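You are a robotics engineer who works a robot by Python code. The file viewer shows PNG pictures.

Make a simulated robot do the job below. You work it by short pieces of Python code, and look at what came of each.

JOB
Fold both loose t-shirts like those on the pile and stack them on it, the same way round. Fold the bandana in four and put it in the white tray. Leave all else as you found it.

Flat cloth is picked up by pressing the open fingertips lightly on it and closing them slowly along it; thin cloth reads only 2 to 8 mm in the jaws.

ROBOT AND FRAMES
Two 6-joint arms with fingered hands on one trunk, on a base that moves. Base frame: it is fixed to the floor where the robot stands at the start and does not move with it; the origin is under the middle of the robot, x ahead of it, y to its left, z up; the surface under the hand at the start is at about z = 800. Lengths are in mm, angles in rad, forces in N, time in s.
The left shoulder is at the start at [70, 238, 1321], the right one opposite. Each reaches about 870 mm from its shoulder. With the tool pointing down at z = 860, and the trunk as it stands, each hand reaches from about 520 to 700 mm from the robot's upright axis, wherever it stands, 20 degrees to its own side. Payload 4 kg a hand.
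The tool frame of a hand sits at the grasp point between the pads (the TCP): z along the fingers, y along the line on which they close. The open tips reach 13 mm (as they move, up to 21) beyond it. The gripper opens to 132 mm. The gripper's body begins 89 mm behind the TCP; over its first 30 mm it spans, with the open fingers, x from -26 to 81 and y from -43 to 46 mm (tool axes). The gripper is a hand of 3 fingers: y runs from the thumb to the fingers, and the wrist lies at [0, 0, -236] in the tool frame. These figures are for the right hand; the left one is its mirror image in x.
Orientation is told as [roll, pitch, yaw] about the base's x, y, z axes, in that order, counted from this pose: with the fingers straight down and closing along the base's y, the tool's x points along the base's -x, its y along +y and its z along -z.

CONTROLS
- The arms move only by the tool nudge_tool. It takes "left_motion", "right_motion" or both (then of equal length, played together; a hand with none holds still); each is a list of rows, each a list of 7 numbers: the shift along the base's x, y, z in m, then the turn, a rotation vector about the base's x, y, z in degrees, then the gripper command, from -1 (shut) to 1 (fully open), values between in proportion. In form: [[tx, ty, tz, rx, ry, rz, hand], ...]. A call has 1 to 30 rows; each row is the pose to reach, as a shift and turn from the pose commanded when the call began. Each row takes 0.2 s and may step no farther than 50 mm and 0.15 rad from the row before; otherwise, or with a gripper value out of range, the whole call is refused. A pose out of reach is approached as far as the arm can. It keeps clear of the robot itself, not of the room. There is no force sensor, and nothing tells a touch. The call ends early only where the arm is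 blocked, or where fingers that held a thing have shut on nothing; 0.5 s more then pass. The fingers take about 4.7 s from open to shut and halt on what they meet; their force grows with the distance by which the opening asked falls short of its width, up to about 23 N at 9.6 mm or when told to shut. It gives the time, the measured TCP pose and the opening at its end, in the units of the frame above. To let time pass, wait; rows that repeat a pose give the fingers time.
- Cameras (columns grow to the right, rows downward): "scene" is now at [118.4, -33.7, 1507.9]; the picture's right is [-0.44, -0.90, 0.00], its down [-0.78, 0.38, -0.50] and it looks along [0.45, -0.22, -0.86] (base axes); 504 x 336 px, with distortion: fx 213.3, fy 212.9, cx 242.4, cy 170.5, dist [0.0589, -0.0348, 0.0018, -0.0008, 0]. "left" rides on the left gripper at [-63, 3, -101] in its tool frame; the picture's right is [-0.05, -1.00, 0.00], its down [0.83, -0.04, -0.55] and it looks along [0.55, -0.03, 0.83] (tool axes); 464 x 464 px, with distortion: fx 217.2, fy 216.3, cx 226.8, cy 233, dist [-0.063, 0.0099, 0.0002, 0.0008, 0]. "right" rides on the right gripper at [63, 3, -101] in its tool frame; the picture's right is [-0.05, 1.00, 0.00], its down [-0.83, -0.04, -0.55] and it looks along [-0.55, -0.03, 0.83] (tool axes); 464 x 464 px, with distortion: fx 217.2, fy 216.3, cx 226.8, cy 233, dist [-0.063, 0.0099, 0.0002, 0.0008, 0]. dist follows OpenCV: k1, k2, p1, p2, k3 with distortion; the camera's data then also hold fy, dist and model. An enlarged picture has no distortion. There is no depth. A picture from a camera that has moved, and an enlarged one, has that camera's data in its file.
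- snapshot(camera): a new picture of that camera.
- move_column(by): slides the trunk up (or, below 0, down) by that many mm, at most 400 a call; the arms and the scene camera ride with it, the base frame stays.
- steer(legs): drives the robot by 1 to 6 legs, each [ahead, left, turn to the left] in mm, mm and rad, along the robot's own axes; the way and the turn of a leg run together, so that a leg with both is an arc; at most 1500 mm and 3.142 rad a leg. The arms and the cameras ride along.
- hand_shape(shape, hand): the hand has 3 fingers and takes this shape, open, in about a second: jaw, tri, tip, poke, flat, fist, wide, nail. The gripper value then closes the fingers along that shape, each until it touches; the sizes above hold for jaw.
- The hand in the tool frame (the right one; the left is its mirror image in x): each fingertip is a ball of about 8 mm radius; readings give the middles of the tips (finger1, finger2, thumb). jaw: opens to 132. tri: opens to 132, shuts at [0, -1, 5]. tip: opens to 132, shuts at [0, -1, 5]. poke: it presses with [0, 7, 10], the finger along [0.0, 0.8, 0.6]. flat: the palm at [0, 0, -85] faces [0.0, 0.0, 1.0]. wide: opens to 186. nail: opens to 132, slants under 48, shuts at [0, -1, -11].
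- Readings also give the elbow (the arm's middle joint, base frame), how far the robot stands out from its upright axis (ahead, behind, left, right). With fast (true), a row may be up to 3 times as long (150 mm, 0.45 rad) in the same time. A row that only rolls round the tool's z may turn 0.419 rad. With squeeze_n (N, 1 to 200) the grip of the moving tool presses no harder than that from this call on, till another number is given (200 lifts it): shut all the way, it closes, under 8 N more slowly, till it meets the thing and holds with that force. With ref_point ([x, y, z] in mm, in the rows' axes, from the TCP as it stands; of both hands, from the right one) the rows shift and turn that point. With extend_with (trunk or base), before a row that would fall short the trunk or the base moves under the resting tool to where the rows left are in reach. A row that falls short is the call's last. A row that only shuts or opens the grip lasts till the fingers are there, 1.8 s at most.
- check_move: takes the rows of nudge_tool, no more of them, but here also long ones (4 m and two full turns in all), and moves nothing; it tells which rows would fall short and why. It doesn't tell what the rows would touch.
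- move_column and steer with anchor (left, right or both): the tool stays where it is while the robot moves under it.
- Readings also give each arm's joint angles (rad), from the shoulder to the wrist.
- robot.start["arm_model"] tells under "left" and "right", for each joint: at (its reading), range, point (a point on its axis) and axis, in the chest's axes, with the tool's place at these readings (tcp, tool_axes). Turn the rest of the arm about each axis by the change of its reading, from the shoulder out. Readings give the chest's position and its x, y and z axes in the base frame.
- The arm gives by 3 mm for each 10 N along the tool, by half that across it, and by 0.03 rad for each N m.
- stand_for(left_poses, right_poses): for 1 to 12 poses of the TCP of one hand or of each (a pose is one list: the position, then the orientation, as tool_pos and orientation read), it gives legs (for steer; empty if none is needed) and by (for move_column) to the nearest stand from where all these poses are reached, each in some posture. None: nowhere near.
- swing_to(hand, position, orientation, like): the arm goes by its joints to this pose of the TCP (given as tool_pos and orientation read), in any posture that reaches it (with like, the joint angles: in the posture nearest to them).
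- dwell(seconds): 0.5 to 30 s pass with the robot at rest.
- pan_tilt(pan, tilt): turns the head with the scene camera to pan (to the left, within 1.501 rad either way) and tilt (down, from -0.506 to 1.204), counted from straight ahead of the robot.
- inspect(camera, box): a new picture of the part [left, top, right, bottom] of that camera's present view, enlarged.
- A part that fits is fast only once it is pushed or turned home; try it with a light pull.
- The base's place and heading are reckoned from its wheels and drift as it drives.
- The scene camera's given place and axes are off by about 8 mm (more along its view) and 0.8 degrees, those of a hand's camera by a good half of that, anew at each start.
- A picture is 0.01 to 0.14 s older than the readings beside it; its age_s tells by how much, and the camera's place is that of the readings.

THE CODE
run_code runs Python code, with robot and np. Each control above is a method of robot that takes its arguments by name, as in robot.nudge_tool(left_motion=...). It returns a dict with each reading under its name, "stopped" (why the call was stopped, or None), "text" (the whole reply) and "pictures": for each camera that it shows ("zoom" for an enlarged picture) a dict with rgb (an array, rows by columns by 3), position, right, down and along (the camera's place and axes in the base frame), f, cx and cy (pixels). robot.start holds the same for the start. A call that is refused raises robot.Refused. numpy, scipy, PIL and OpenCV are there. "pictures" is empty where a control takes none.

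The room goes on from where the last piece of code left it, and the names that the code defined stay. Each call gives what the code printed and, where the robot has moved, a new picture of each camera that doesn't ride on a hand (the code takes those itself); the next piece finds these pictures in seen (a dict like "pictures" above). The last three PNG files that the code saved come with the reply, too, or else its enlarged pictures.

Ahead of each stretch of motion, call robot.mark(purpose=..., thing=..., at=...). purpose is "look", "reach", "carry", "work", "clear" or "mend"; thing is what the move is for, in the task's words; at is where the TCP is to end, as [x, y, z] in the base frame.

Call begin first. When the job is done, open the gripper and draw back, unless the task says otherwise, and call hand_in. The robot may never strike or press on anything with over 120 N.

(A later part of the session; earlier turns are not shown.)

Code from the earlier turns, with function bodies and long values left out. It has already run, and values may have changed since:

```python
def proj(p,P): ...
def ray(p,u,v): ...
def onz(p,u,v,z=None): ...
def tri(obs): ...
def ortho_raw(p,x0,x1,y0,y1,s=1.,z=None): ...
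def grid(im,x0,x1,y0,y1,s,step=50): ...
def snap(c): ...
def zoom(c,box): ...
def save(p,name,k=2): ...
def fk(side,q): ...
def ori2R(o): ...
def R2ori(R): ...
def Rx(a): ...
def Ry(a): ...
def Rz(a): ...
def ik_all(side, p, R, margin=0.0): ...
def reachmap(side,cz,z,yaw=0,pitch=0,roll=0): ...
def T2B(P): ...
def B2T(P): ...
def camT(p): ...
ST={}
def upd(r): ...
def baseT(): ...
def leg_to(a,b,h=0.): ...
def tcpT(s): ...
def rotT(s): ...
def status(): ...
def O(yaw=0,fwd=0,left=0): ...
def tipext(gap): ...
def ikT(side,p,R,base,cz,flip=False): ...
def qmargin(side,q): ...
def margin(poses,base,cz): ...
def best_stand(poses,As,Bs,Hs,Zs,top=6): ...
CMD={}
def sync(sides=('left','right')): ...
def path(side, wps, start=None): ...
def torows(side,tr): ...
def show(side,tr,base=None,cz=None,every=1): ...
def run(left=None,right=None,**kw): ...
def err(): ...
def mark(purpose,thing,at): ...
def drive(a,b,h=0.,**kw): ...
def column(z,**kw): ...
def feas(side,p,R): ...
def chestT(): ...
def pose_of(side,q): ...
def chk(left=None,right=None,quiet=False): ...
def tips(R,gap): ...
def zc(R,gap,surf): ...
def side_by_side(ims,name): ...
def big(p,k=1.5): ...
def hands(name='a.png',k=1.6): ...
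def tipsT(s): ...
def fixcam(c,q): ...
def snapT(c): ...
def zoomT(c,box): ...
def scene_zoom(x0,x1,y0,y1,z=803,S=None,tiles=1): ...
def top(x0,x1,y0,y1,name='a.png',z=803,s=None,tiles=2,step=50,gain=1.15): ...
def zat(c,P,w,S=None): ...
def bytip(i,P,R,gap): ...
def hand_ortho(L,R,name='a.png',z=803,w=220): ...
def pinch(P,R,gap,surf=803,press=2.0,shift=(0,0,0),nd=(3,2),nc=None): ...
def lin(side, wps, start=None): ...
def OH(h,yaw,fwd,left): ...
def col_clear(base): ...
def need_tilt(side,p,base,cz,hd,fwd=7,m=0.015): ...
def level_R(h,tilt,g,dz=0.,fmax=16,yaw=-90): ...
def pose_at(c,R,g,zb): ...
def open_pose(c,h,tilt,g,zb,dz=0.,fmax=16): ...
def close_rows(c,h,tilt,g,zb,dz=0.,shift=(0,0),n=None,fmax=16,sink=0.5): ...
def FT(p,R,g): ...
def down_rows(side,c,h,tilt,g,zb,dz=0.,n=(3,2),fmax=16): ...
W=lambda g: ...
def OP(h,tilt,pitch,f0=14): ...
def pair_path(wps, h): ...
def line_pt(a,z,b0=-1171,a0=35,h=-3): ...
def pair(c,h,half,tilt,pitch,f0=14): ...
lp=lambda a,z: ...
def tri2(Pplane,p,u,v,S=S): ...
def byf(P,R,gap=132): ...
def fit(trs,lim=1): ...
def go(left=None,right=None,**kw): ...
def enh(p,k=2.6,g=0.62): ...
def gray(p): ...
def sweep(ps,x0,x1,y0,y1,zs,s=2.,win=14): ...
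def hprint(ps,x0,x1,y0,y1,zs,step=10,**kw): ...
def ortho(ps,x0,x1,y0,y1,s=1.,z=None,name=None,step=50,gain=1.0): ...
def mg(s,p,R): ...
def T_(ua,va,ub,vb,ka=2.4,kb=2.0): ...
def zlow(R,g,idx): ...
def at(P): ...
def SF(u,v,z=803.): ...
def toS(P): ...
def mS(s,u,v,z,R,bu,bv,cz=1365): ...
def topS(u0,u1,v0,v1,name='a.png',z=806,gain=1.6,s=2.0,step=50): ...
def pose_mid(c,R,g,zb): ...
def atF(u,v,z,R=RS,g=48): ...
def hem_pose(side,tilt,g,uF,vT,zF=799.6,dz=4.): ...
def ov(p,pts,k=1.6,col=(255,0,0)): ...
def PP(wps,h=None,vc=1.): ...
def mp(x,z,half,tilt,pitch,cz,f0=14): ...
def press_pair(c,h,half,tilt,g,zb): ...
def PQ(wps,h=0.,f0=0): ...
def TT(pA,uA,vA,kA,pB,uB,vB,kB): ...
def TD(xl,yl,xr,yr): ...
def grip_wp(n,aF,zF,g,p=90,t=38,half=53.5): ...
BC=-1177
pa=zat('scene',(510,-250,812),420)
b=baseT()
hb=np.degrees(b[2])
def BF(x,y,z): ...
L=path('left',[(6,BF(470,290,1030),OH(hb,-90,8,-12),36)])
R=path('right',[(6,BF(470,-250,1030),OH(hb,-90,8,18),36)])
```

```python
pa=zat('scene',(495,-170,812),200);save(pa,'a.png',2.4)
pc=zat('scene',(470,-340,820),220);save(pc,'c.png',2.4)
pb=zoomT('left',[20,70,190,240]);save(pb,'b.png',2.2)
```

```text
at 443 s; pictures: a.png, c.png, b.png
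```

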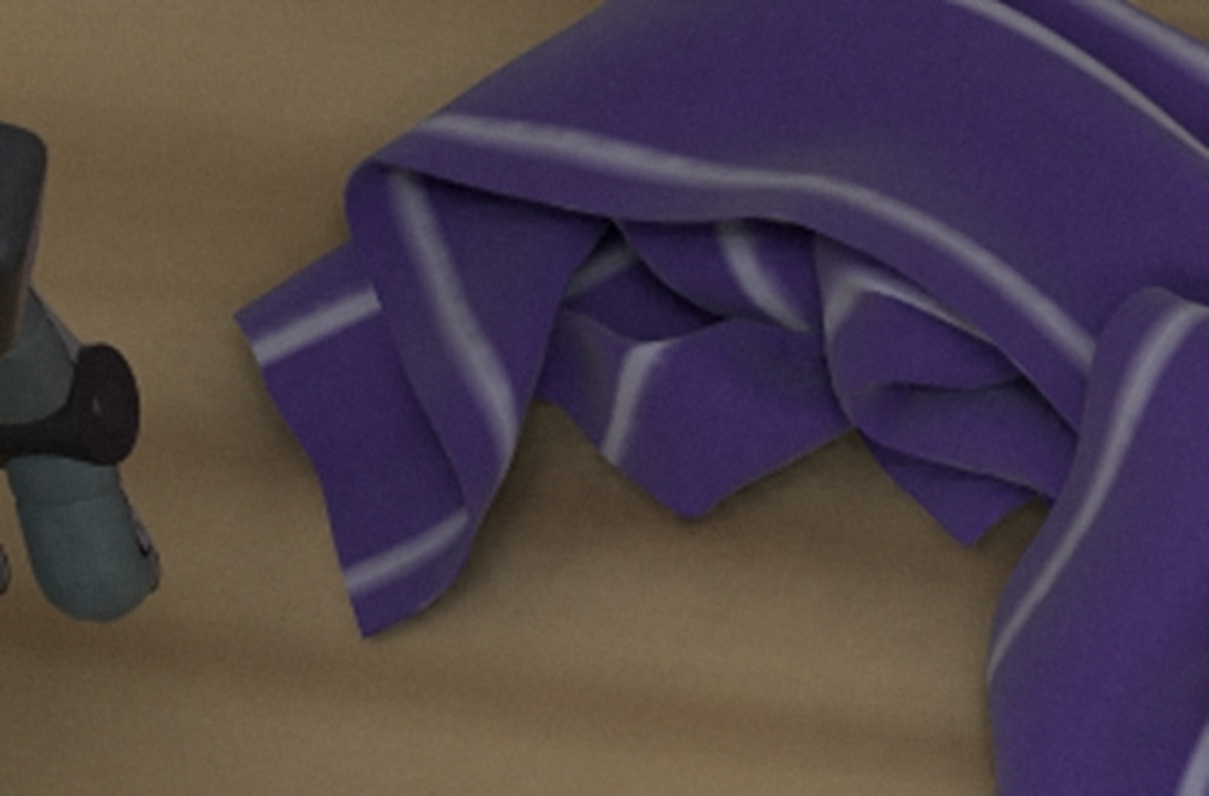

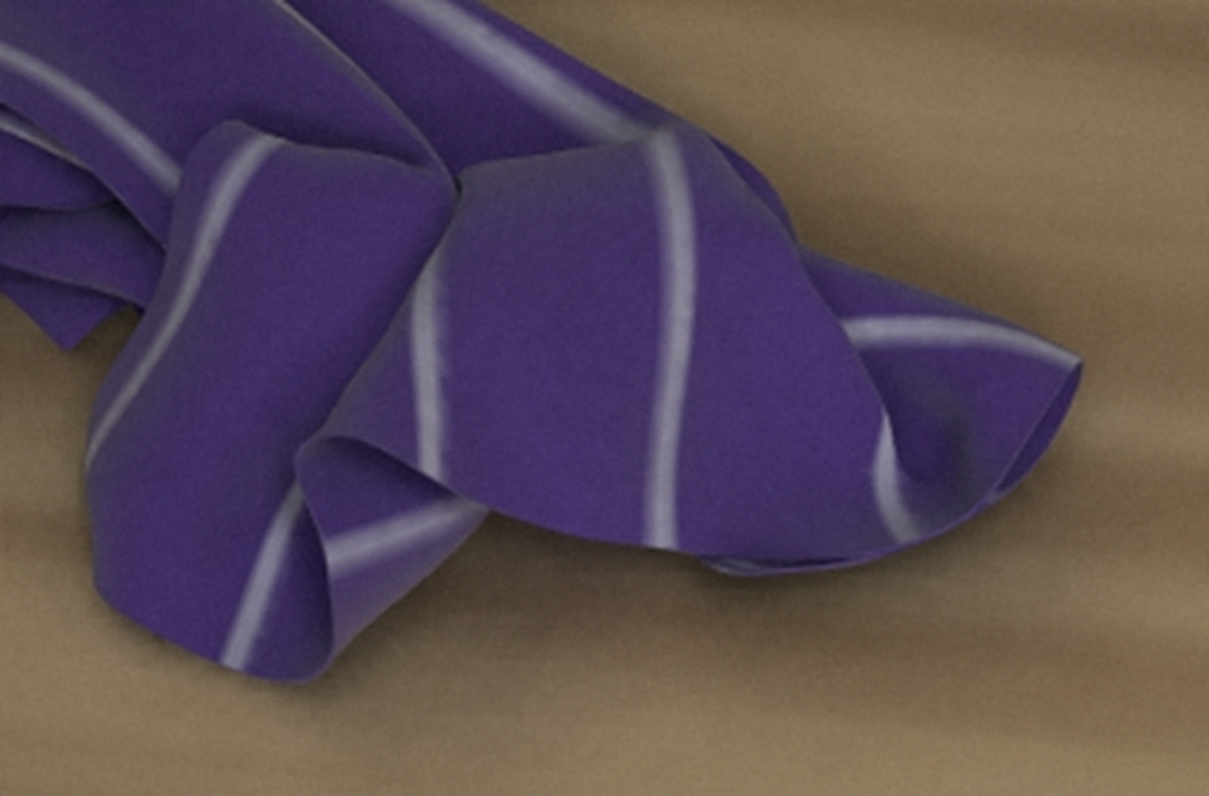

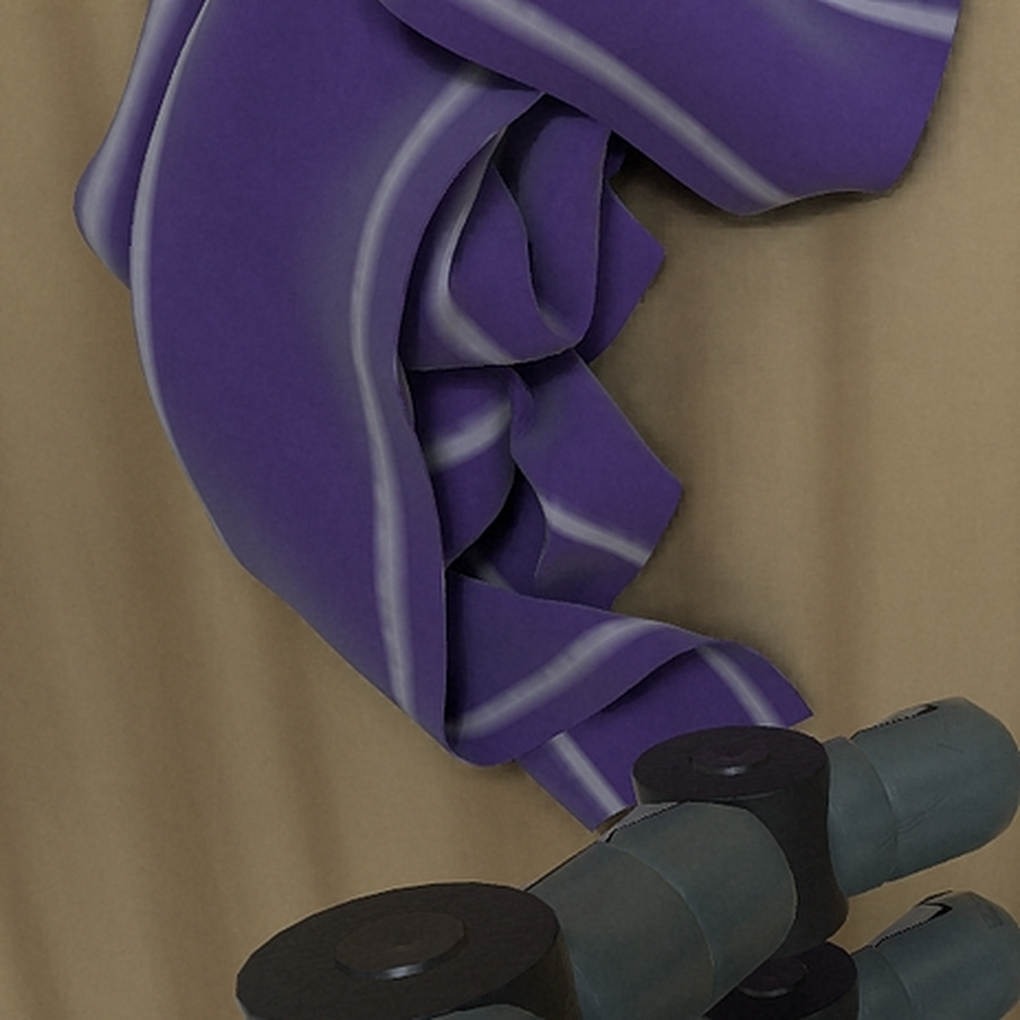

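```python
print(TT(pa,365,635,2.4,pb,812,716,2.2),TT(pa,235,318,2.4,pb,594,830,2.2),TT(pa,470,510,2.4,pb,700,645,2.2))
RA=O(0,7,0)
L=path('left',[(8,(458,-143,872),RA,40)]);show('left',L,every=0);go(L);status()
pb=zat('left',(465,-145,803),150);save(pb,'b.png',2)
pa=zat('scene',(470,-150,805),160);save(pa,'a.png',2.4)
```

```text
(array([ 458.9, -132.2,  787.8]), array([3.6, 2.8])) (array([525.8, -92.6, 782. ]), array([0.9, 0.8])) (array([ 482.2, -147.7,  795.2]), array([0.4, 0.4]))
left min margin 0.257 at 0 of 8
t 445.3 stopped None base [-1.40983e+02 -4.46442e+02  7.00000e-03] chest z 1390.2
  left [ 457.9 -143.8  871.6] [ 0.1 -6.7  0.3] gap 38.2 q [0.5, 0.13, 0.0, 1.1, 0.12, -1.49, 1.51]
  right [ 336.3 -691.   963.8] [  7.9  18.1 -90. ] gap 34.9 q [0.11, 0.32, 0.0, 1.88, 0.65, -1.78, 0.22]
at 445 s; pictures: scene, b.png, a.png
```

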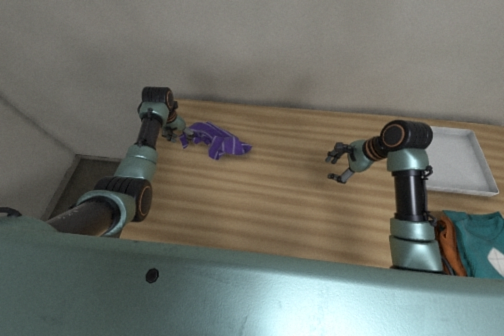

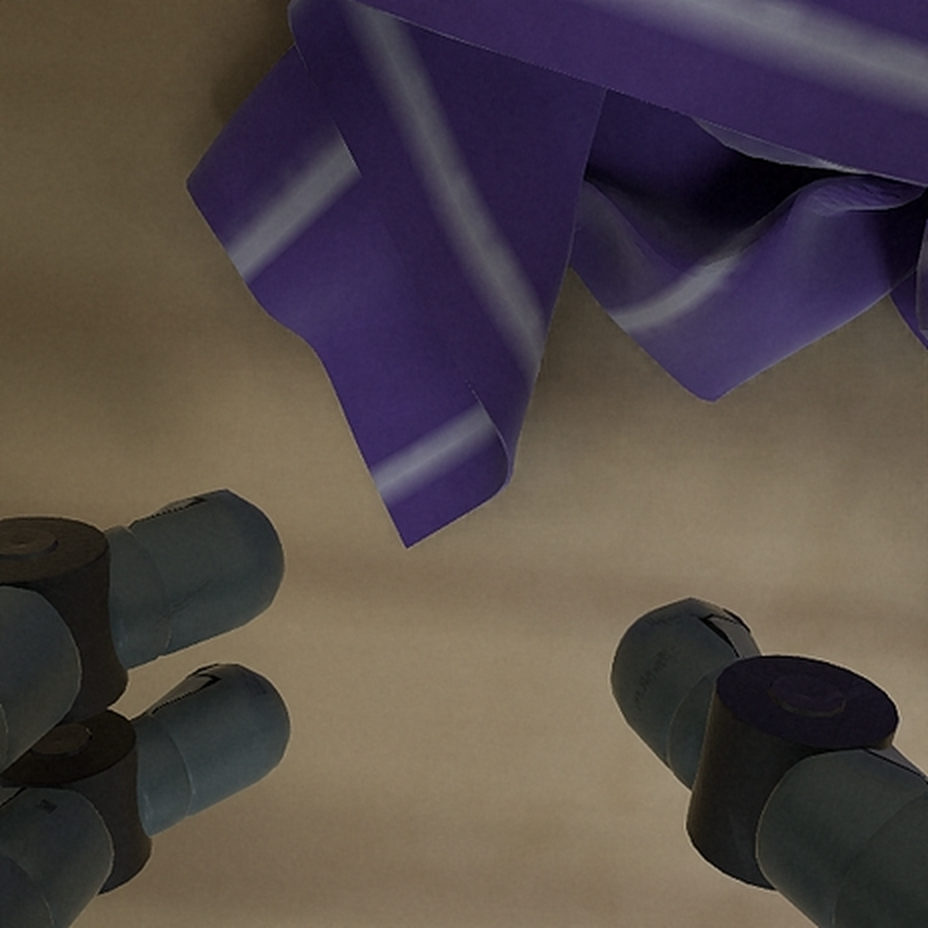

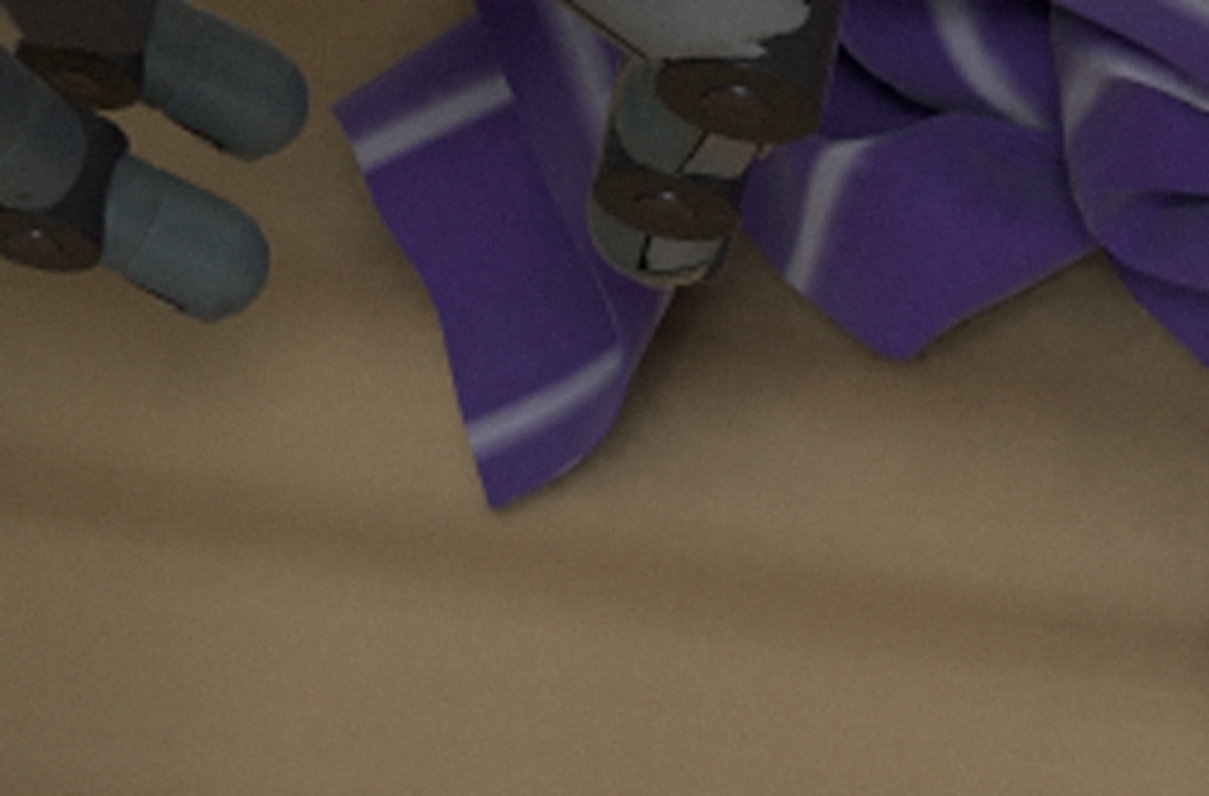

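```python
status()
import inspect as _i
top(300,750,-600,50,'a.png',z=802,gain=1.3)
hands('h.png')
save(pb,'b.png',2)
for (u,v) in [(407,547),(512,480),(318,355)]:
    print(onz(pb,u/2,v/2,801))
```

```text
t 445.3 stopped None base [-1.40983e+02 -4.46442e+02  7.00000e-03] chest z 1390.2
  left [ 457.9 -143.8  871.6] [ 0.1 -6.7  0.3] gap 38.2 q [0.5, 0.13, 0.0, 1.1, 0.12, -1.49, 1.51]
  right [ 336.3 -691.   963.8] [  7.9  18.1 -90. ] gap 34.9 q [0.11, 0.32, 0.0, 1.88, 0.65, -1.78, 0.22]
[ 451.29423144 -135.23474057  801.        ]
[ 464.03473718 -152.74919487  801.        ]
[ 482.36119774 -119.92896693  801.        ]
at 445 s; pictures: a.png, h.png, b.png
```

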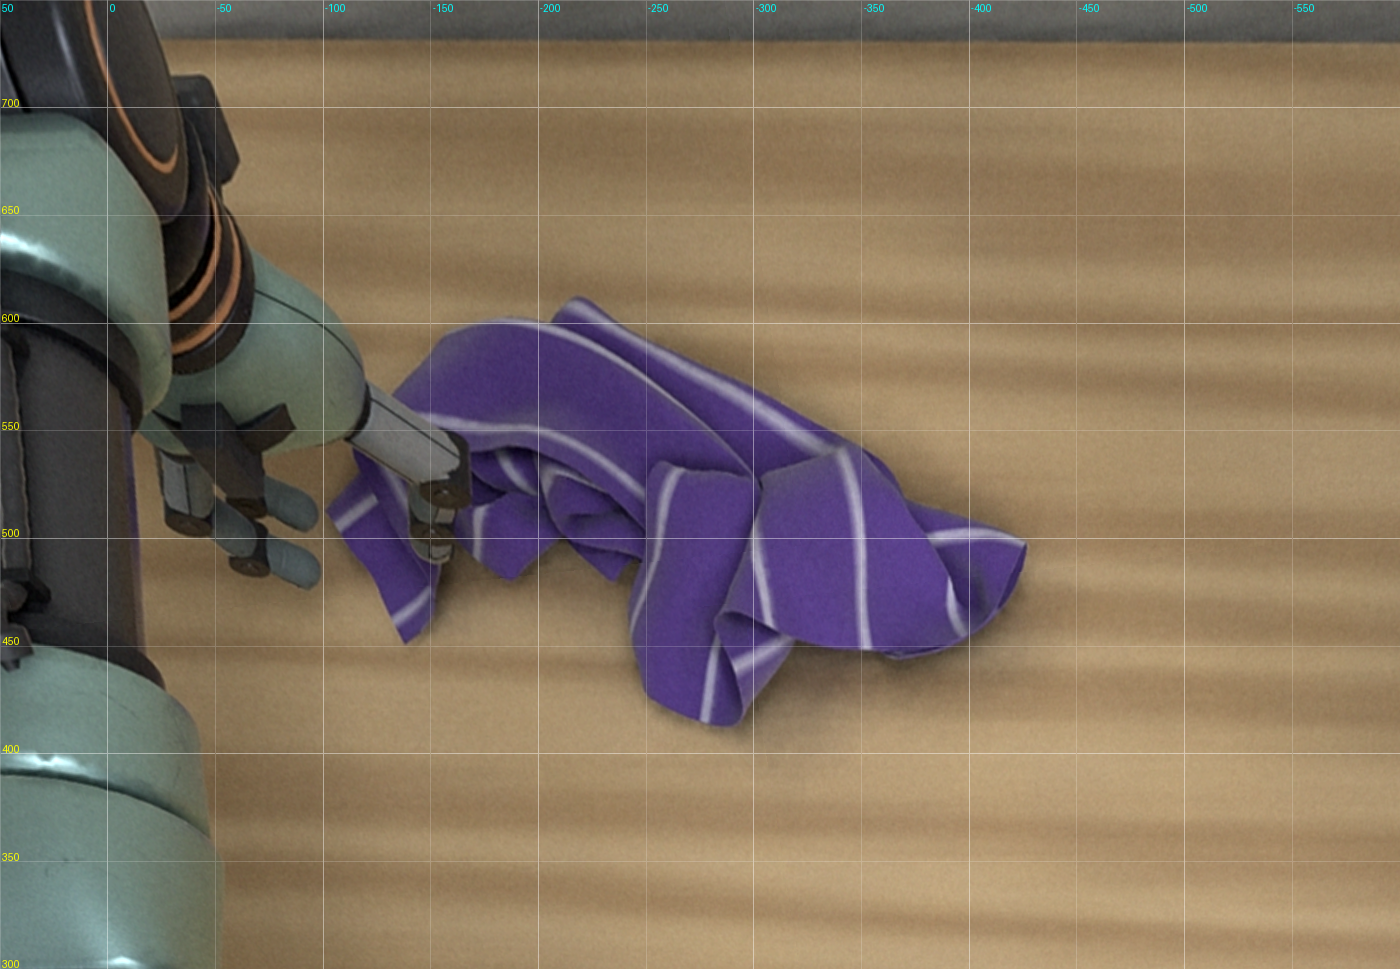

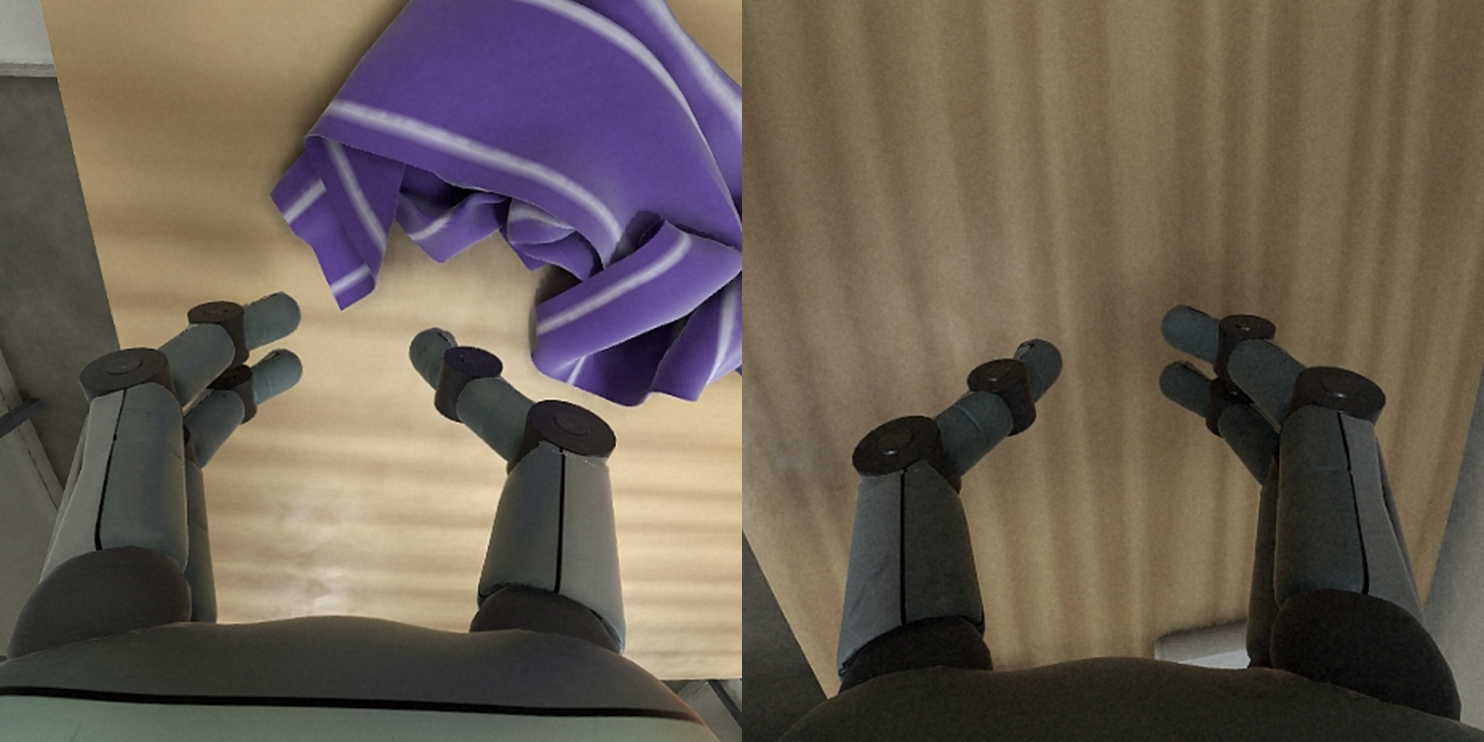

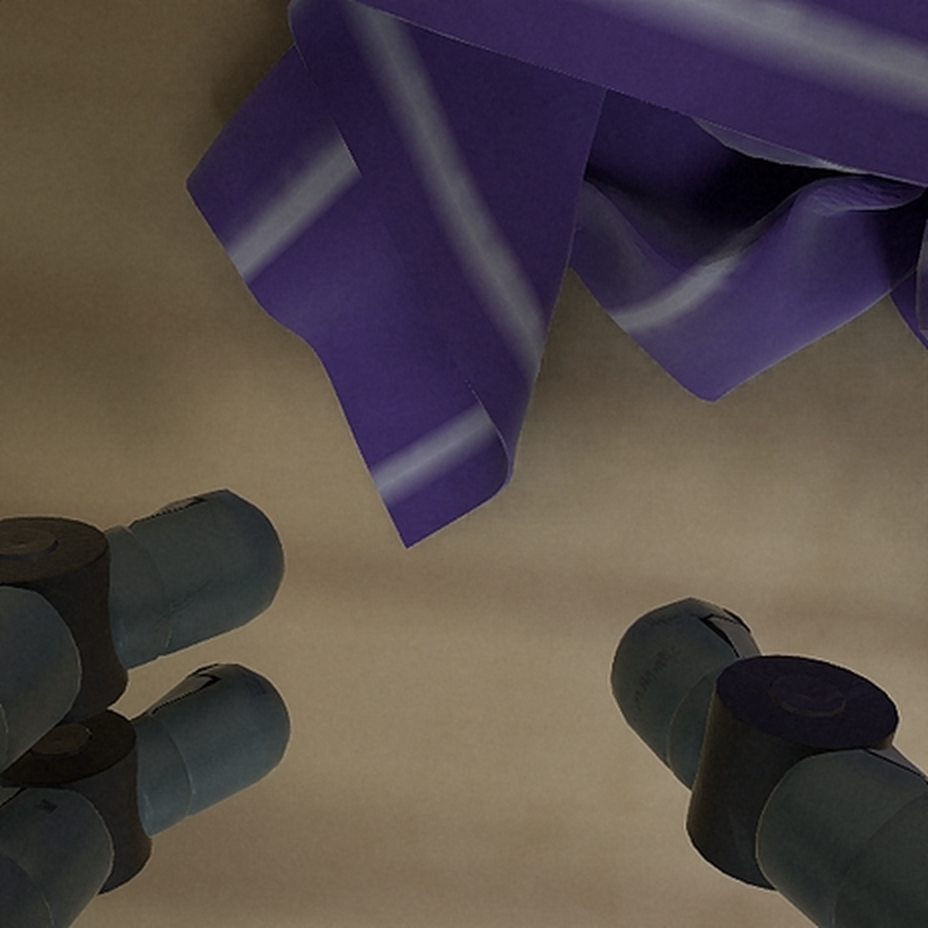

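```python
RA=O(-10,1,0)
c=np.array([465,-140.])
for g in [40,30,20,10,0]:
    p=pose_mid(c,RA,g,799.5); print(g,np.round(p,1),np.round(p+tips(RA,g),1).tolist())
p0=pose_mid(c,RA,38,799.5)
tr=path('left',[(4,p0+[0,0,18],RA,38),(3,p0,RA,38)])
print(type(tr),len(tr),tr[0])
show('left',tr,every=0)
print(chk(tr,None))
import dis
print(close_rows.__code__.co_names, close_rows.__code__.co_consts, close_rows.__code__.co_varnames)
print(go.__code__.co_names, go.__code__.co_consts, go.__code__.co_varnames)
print(ST.keys() if hasattr(ST,'keys') else ST)
```

```text
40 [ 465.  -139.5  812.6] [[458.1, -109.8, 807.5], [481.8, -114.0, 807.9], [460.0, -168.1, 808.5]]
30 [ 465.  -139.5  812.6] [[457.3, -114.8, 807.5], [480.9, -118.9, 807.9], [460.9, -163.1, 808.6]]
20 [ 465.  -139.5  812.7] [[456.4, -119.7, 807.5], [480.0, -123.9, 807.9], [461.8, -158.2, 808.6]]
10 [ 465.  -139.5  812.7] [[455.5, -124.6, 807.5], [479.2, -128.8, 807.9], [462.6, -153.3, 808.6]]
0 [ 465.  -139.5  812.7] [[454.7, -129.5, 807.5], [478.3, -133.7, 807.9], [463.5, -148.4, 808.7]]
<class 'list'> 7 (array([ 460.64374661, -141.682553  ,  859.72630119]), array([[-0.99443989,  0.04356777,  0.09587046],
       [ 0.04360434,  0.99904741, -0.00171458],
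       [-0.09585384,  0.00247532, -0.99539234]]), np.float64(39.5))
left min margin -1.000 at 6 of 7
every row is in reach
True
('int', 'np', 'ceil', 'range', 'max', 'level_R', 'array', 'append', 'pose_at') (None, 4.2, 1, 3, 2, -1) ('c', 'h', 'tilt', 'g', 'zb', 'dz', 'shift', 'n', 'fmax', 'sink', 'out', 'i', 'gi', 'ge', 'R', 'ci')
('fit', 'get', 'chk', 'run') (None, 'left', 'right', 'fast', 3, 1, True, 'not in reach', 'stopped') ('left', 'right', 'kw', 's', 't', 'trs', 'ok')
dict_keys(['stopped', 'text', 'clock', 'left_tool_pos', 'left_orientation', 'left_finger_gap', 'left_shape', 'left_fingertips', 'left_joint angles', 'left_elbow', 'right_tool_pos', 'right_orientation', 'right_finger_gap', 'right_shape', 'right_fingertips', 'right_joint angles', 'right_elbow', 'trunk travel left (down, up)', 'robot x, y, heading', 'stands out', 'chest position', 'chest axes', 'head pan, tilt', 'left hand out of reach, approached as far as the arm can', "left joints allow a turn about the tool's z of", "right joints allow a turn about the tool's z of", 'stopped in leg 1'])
at 445 s; pictures: scene
```

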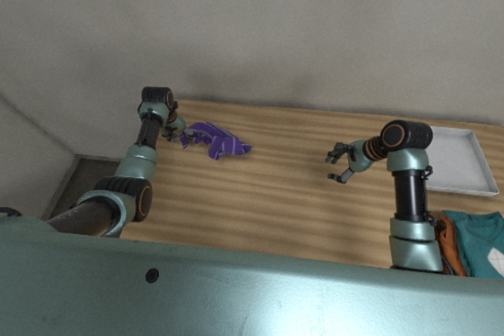

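```python
RA=O(-10,2,0)
c=np.array([464,-140.5])
p0=pose_mid(c,RA,38,799.3)
mark('reach','bandana corner',p0)
tr=path('left',[(4,p0+[0,0,14],RA,38),(3,p0,RA,38)])
go(left=tr)
status(); err(); print(np.round(tipsT('left'),1))
p=zat('left',[470,-140,803],150); save(p,'b.png',2)
```

```text
t 447.0 stopped None base [-1.40983e+02 -4.46442e+02  7.00000e-03] chest z 1390.4
  left [ 464.2 -140.2  814.4] [ 0.4 -2.1 -9.7] gap 37.1 q [0.7, 0.11, 0.0, 0.6, 0.09, -1.26, 1.3]
  right [ 335.  -691.4  964. ] [  7.9  18.1 -90. ] gap 34.9 q [0.11, 0.32, 0.0, 1.88, 0.65, -1.78, 0.22]
  left meas-cmd [ 0.2 -0.2  1.9] tips [[-11.7, 26.4, 5.1], [12.4, 26.1, 4.7], [-0.3, -27.4, 4.6]] gap 37.1
  right meas-cmd [-1.2 -0.6 -0.6] tips [[12.5, 26.2, 5.4], [-11.4, 24.9, 4.9], [0.3, -27.1, 4.3]] gap 34.9
[[ 480.3 -116.2  809.9]
 [ 456.5 -112.4  809.4]
 [ 460.  -167.3  809.6]]
at 447 s; pictures: scene, b.png
```

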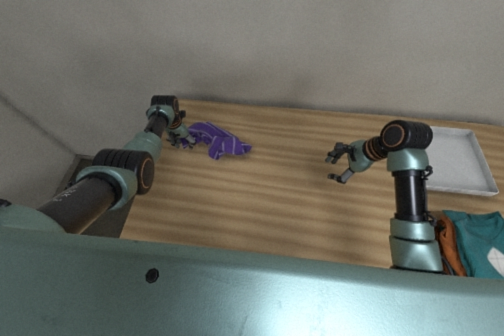

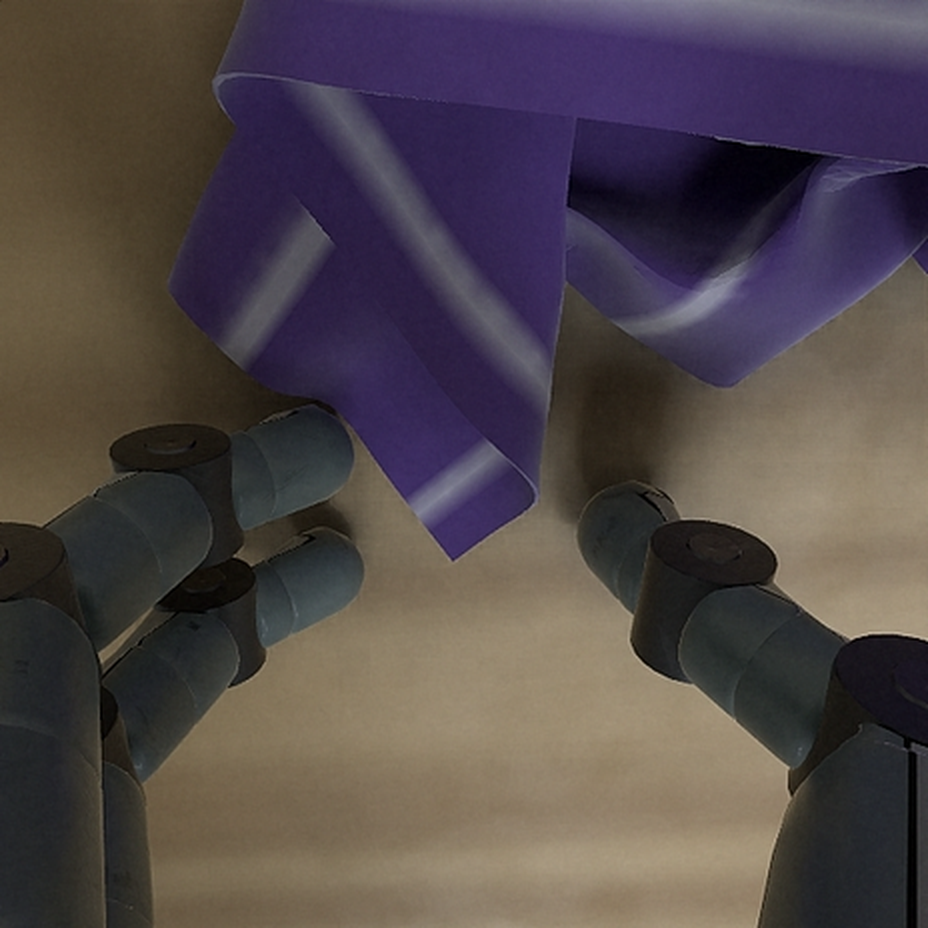

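```python
wps=[]
gs=np.linspace(38,0,10)[1:]
for i,g in enumerate(gs):
    ci=c+np.array([4,-1])*min(1,(i+1)/3)
    wps.append((1,pose_mid(ci,RA,g,799.8),RA,g))
wps.append((2,wps[-1][1],RA,0))
go(left=path('left',wps))
status(); err()
p=zat('left',[470,-140,803],150); save(p,'b.png',2)
```

```text
t 450.7 stopped None base [-1.40983e+02 -4.46442e+02  7.00000e-03] chest z 1390.2
  left [ 468.3 -141.2  812. ] [ 0.2 -2.1 -9.7] gap 2.2 q [0.73, 0.11, 0.0, 0.54, 0.09, -1.23, 1.29]
  right [ 336.  -691.1  963.9] [  7.9  18.1 -90. ] gap 34.9 q [0.11, 0.32, 0.0, 1.88, 0.65, -1.78, 0.22]
  left meas-cmd [ 0.4 -0.2 -1.2] tips [[-12.3, 5.1, 2.6], [11.5, 2.6, 2.6], [0.0, -0.6, 0.1]] gap 2.2
  right meas-cmd [-0.2 -0.3 -0.7] tips [[12.5, 26.2, 5.4], [-11.4, 24.9, 4.9], [0.3, -27.1, 4.3]] gap 34.9
at 451 s; pictures: scene, b.png
```

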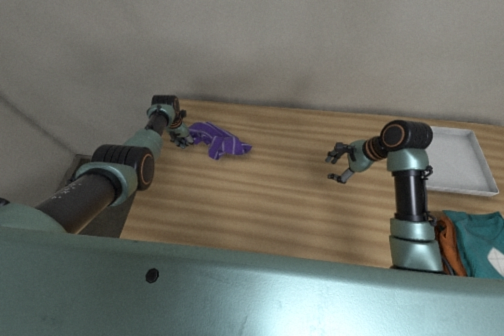

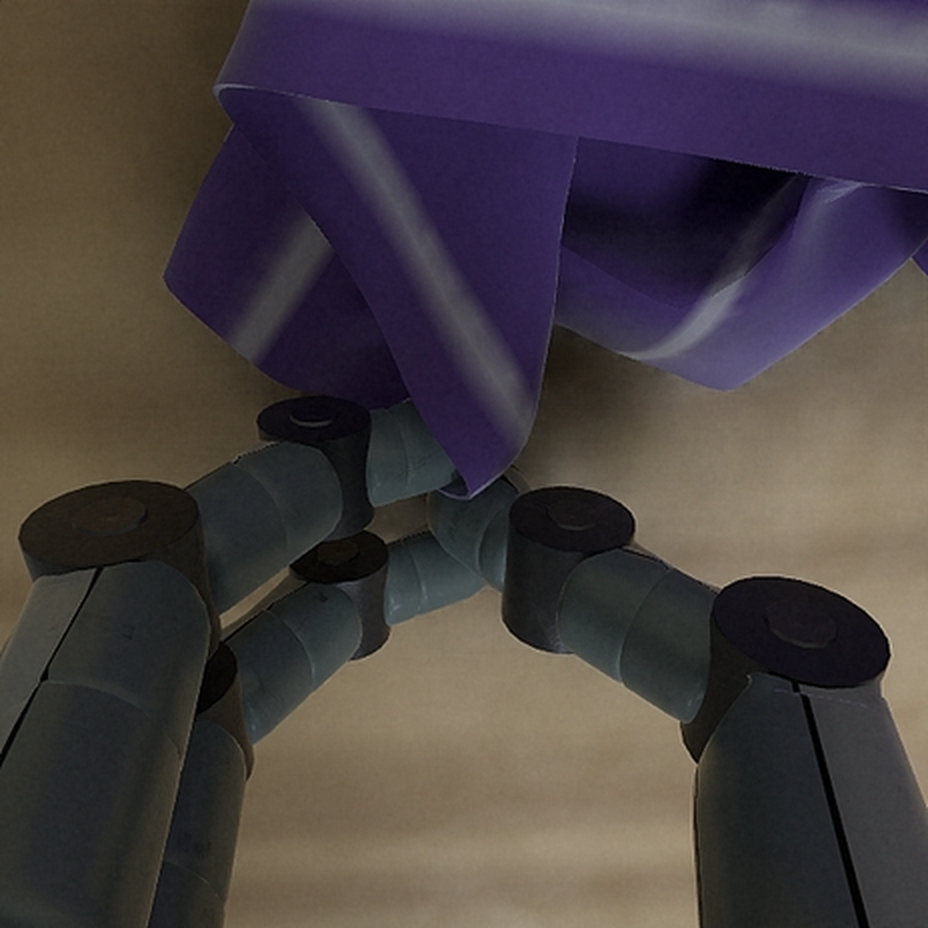

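```python
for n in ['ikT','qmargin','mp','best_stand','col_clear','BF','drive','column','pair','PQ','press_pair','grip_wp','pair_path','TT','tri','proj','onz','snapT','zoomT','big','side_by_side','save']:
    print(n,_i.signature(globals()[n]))
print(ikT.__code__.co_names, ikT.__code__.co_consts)
print(ST['trunk travel left (down, up)'])
p0=CMD['left'][0] if isinstance(CMD['left'],(tuple,list)) else None
print(p0)
mark('carry','bandana',[430,-165,930])
tr=path('left',[(3,p0+[-6,0,30],RA,0),(4,np.array([430,-165,930.]),O(-25,5,-5),0)])
go(left=tr); status()
hands('h.png')
```

```text
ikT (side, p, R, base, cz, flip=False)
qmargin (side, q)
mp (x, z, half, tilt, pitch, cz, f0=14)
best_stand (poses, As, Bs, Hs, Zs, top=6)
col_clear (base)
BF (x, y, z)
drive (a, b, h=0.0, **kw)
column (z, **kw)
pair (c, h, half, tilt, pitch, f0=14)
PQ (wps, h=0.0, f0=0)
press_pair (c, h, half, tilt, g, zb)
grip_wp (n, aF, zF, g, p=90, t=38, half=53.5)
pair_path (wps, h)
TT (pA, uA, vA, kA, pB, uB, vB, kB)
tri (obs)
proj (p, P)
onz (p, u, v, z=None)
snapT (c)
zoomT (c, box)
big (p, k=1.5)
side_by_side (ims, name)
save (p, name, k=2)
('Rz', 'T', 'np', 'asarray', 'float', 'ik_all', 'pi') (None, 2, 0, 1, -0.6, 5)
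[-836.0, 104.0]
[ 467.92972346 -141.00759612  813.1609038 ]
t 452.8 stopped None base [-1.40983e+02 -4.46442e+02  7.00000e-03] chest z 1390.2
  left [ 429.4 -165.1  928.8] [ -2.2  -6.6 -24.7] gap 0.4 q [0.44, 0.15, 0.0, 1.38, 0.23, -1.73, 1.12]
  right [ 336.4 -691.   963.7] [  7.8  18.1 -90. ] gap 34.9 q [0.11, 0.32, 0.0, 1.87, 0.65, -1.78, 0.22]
at 453 s; pictures: scene, h.png
```

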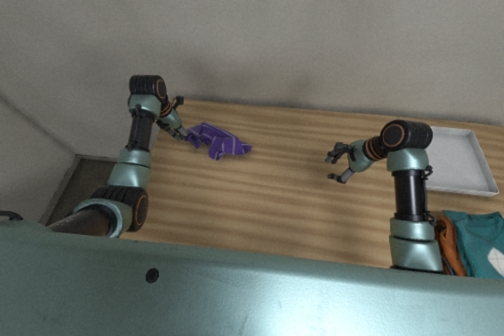

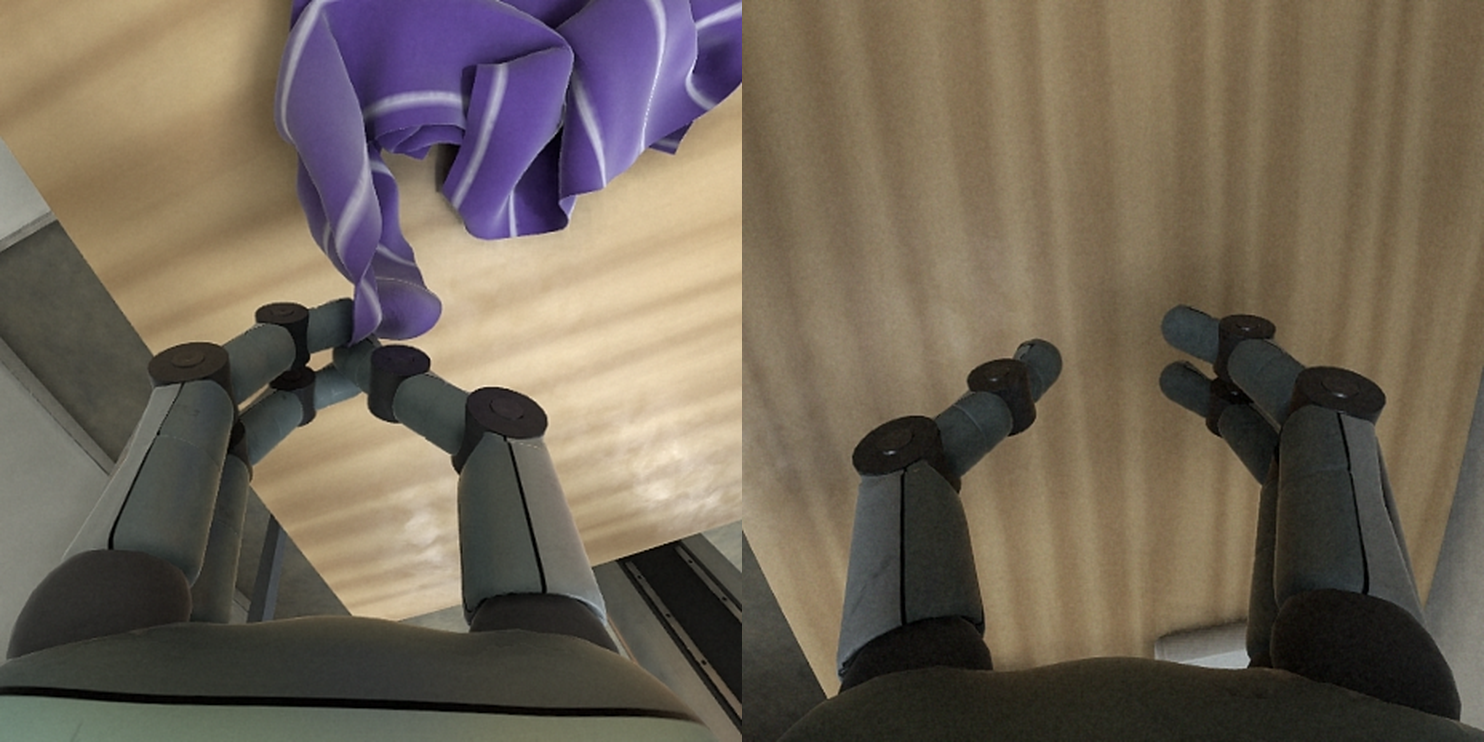

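```python
p=zat('left',tcpT('left')+[3,0,-10],70); 
q=zat('scene',tcpT('left')+[20,0,-40],200)
save(p,'b.png',2); save(q,'a.png',2)
base=baseT()
for cz in [1390,1490]:
  for z in [1200,1300,1400,1450]:
    row=[]
    for lean in [-50,-60,-70,-80]:
        best=-1
        for fwd in [5]:
            q_=ikT('left',np.array([base[0]+450,base[1]+50,z]),O(-90,fwd,lean),base,cz)
            try: m=qmargin('left',q_)
            except Exception as e: m=str(e)[:20]
        row.append(m)
    print(cz,z,row)
```

```text
1390 1200 [np.float64(-0.08506725031116291), np.float64(0.1385986324879147), np.float64(0.27876791592115474), np.float64(0.31244677124351383)]
1390 1300 [np.float64(-0.20165402124738252), np.float64(0.03911733214668911), np.float64(0.2417782180609233), np.float64(0.25156069623662597)]
1390 1400 [np.float64(-0.2512445615697332), np.float64(-0.02597258022087745), np.float64(0.20133715923836948), np.float64(0.2520751920785667)]
1390 1450 [np.float64(-0.25835384750781065), np.float64(-0.04702509295144619), np.float64(0.17200386828506997), np.float64(0.2755608578900257)]
1490 1200 [np.float64(0.08999513211158039), np.float64(0.2263484063943995), np.float64(0.290856844197769), np.float64(0.3165466879060116)]
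1490 1300 [np.float64(-0.08506725031116291), np.float64(0.1385986324879147), np.float64(0.27876791592115474), np.float64(0.31244677124351383)]
1490 1400 [np.float64(-0.20165402124738252), np.float64(0.03911733214668911), np.float64(0.2417782180609233), np.float64(0.25156069623662597)]
1490 1450 [np.float64(-0.23372207868893335), np.float64(0.0023509285618543707), np.float64(0.23295929602899568), np.float64(0.24400490592362897)]
at 453 s; pictures: b.png, a.png
```

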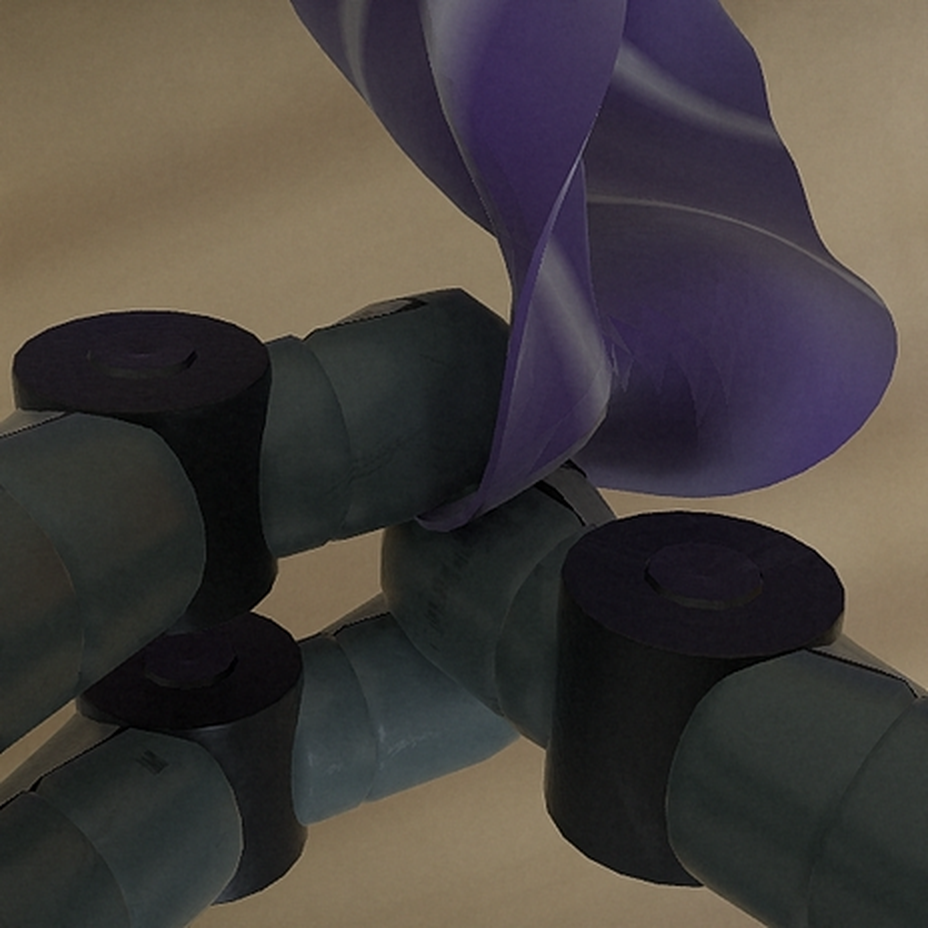

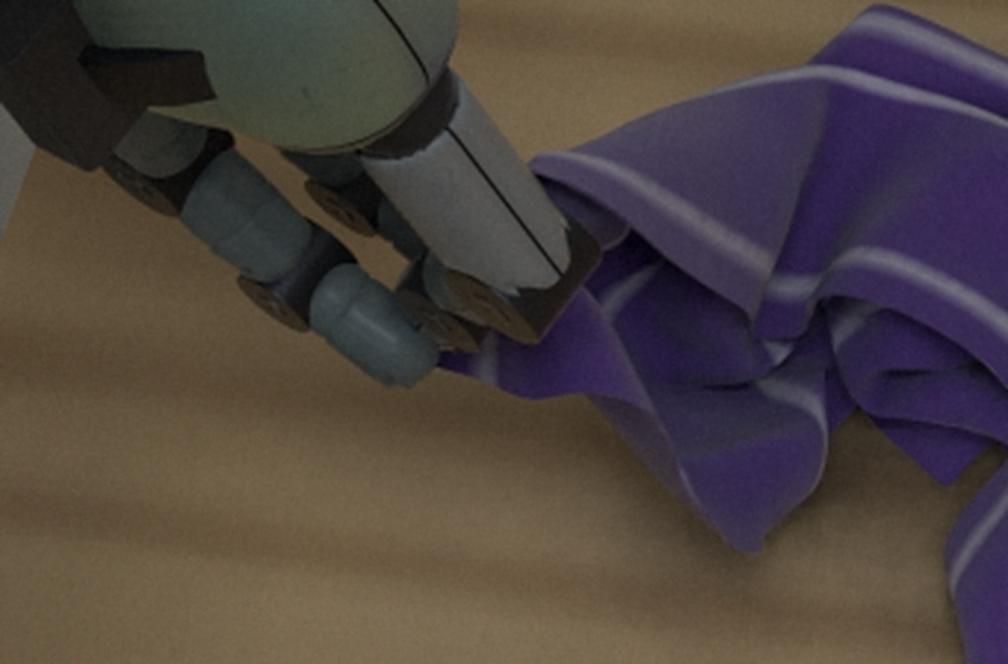

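```python
RH=O(-90,5,-68); RR=O(-90,4,72)
L=path('left',[(17,BF(450,50,1340),RH,0)])
Rr=path('right',[(17,BF(450,-210,905),RR,45)])
show('left',L,every=0); show('right',Rr,every=0)
mark('carry','bandana',BF(450,50,1340))
go(left=L,right=Rr); status()
hands('h.png')
```

```text
left min margin 0.115 at 6 of 17
right min margin 0.269 at 0 of 17
t 457.6 stopped None base [-1.40983e+02 -4.46442e+02  6.00000e-03] chest z 1390.2
  left [ 309.5 -394.  1338. ] [  4.7 -68.2 -89.5] gap 0.0 q [0.6, 0.19, 0.0, 2.15, 1.5, -1.78, 1.14]
  right [ 310.5 -653.9  903. ] [  4.2  72.1 -89.9] gap 43.2 q [0.14, 0.4, 0.0, 1.07, 1.66, -1.58, -0.37]
at 458 s; pictures: scene, h.png
```

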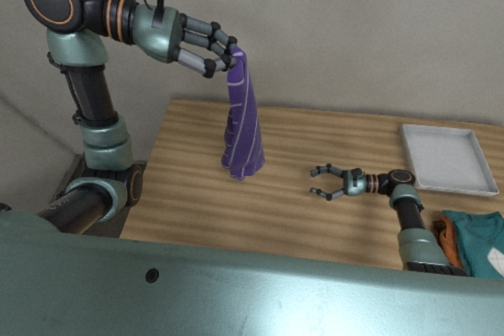

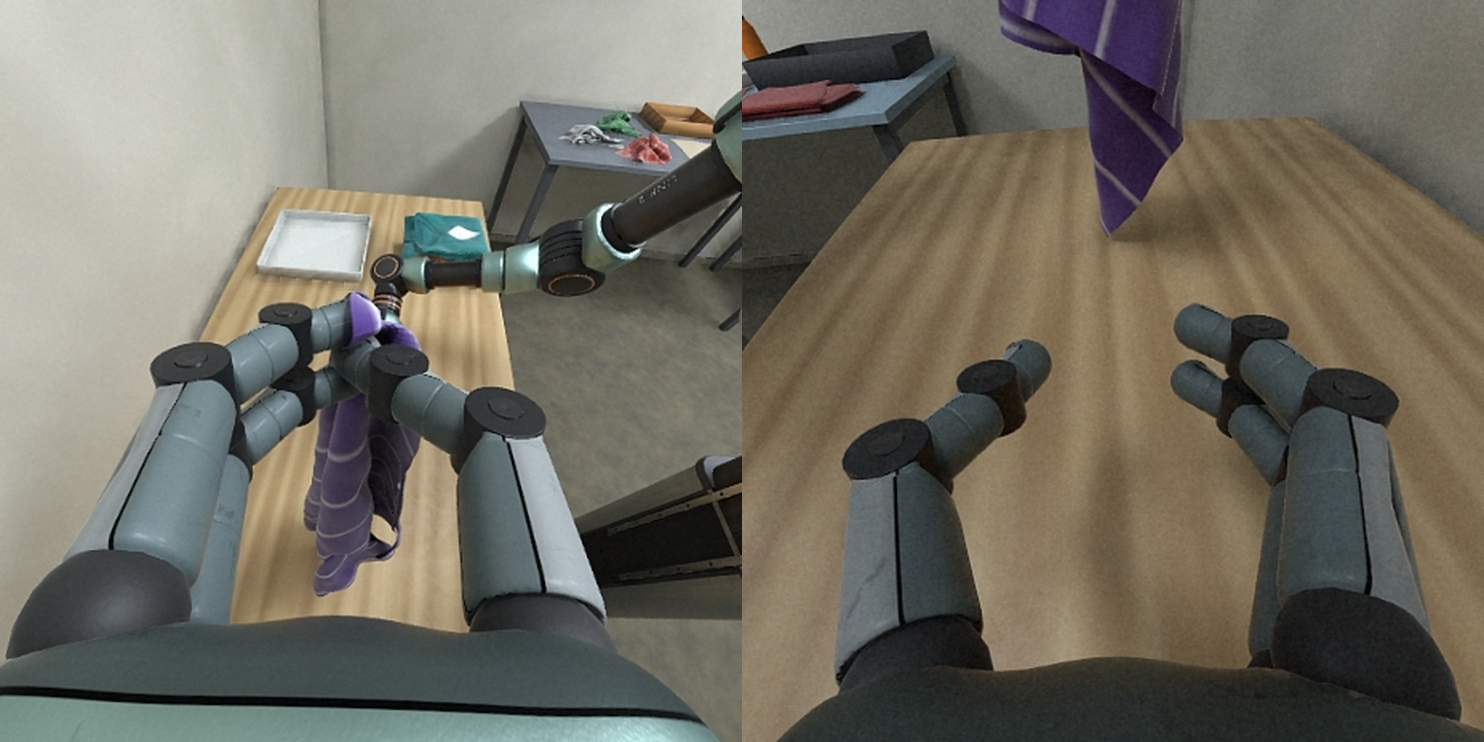

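```python
Pc=np.array([310,-400,960.])
ps=zat('scene',Pc,300); pl=zat('left',Pc,300); pr=snapT('right')
save(ps,'a.png',2); save(pl,'b.png',2)
pr2=zoomT('right',[130,0,330,200]); save(pr2,'c.png',2)
```

```text
at 462 s; pictures: a.png, b.png, c.png
```

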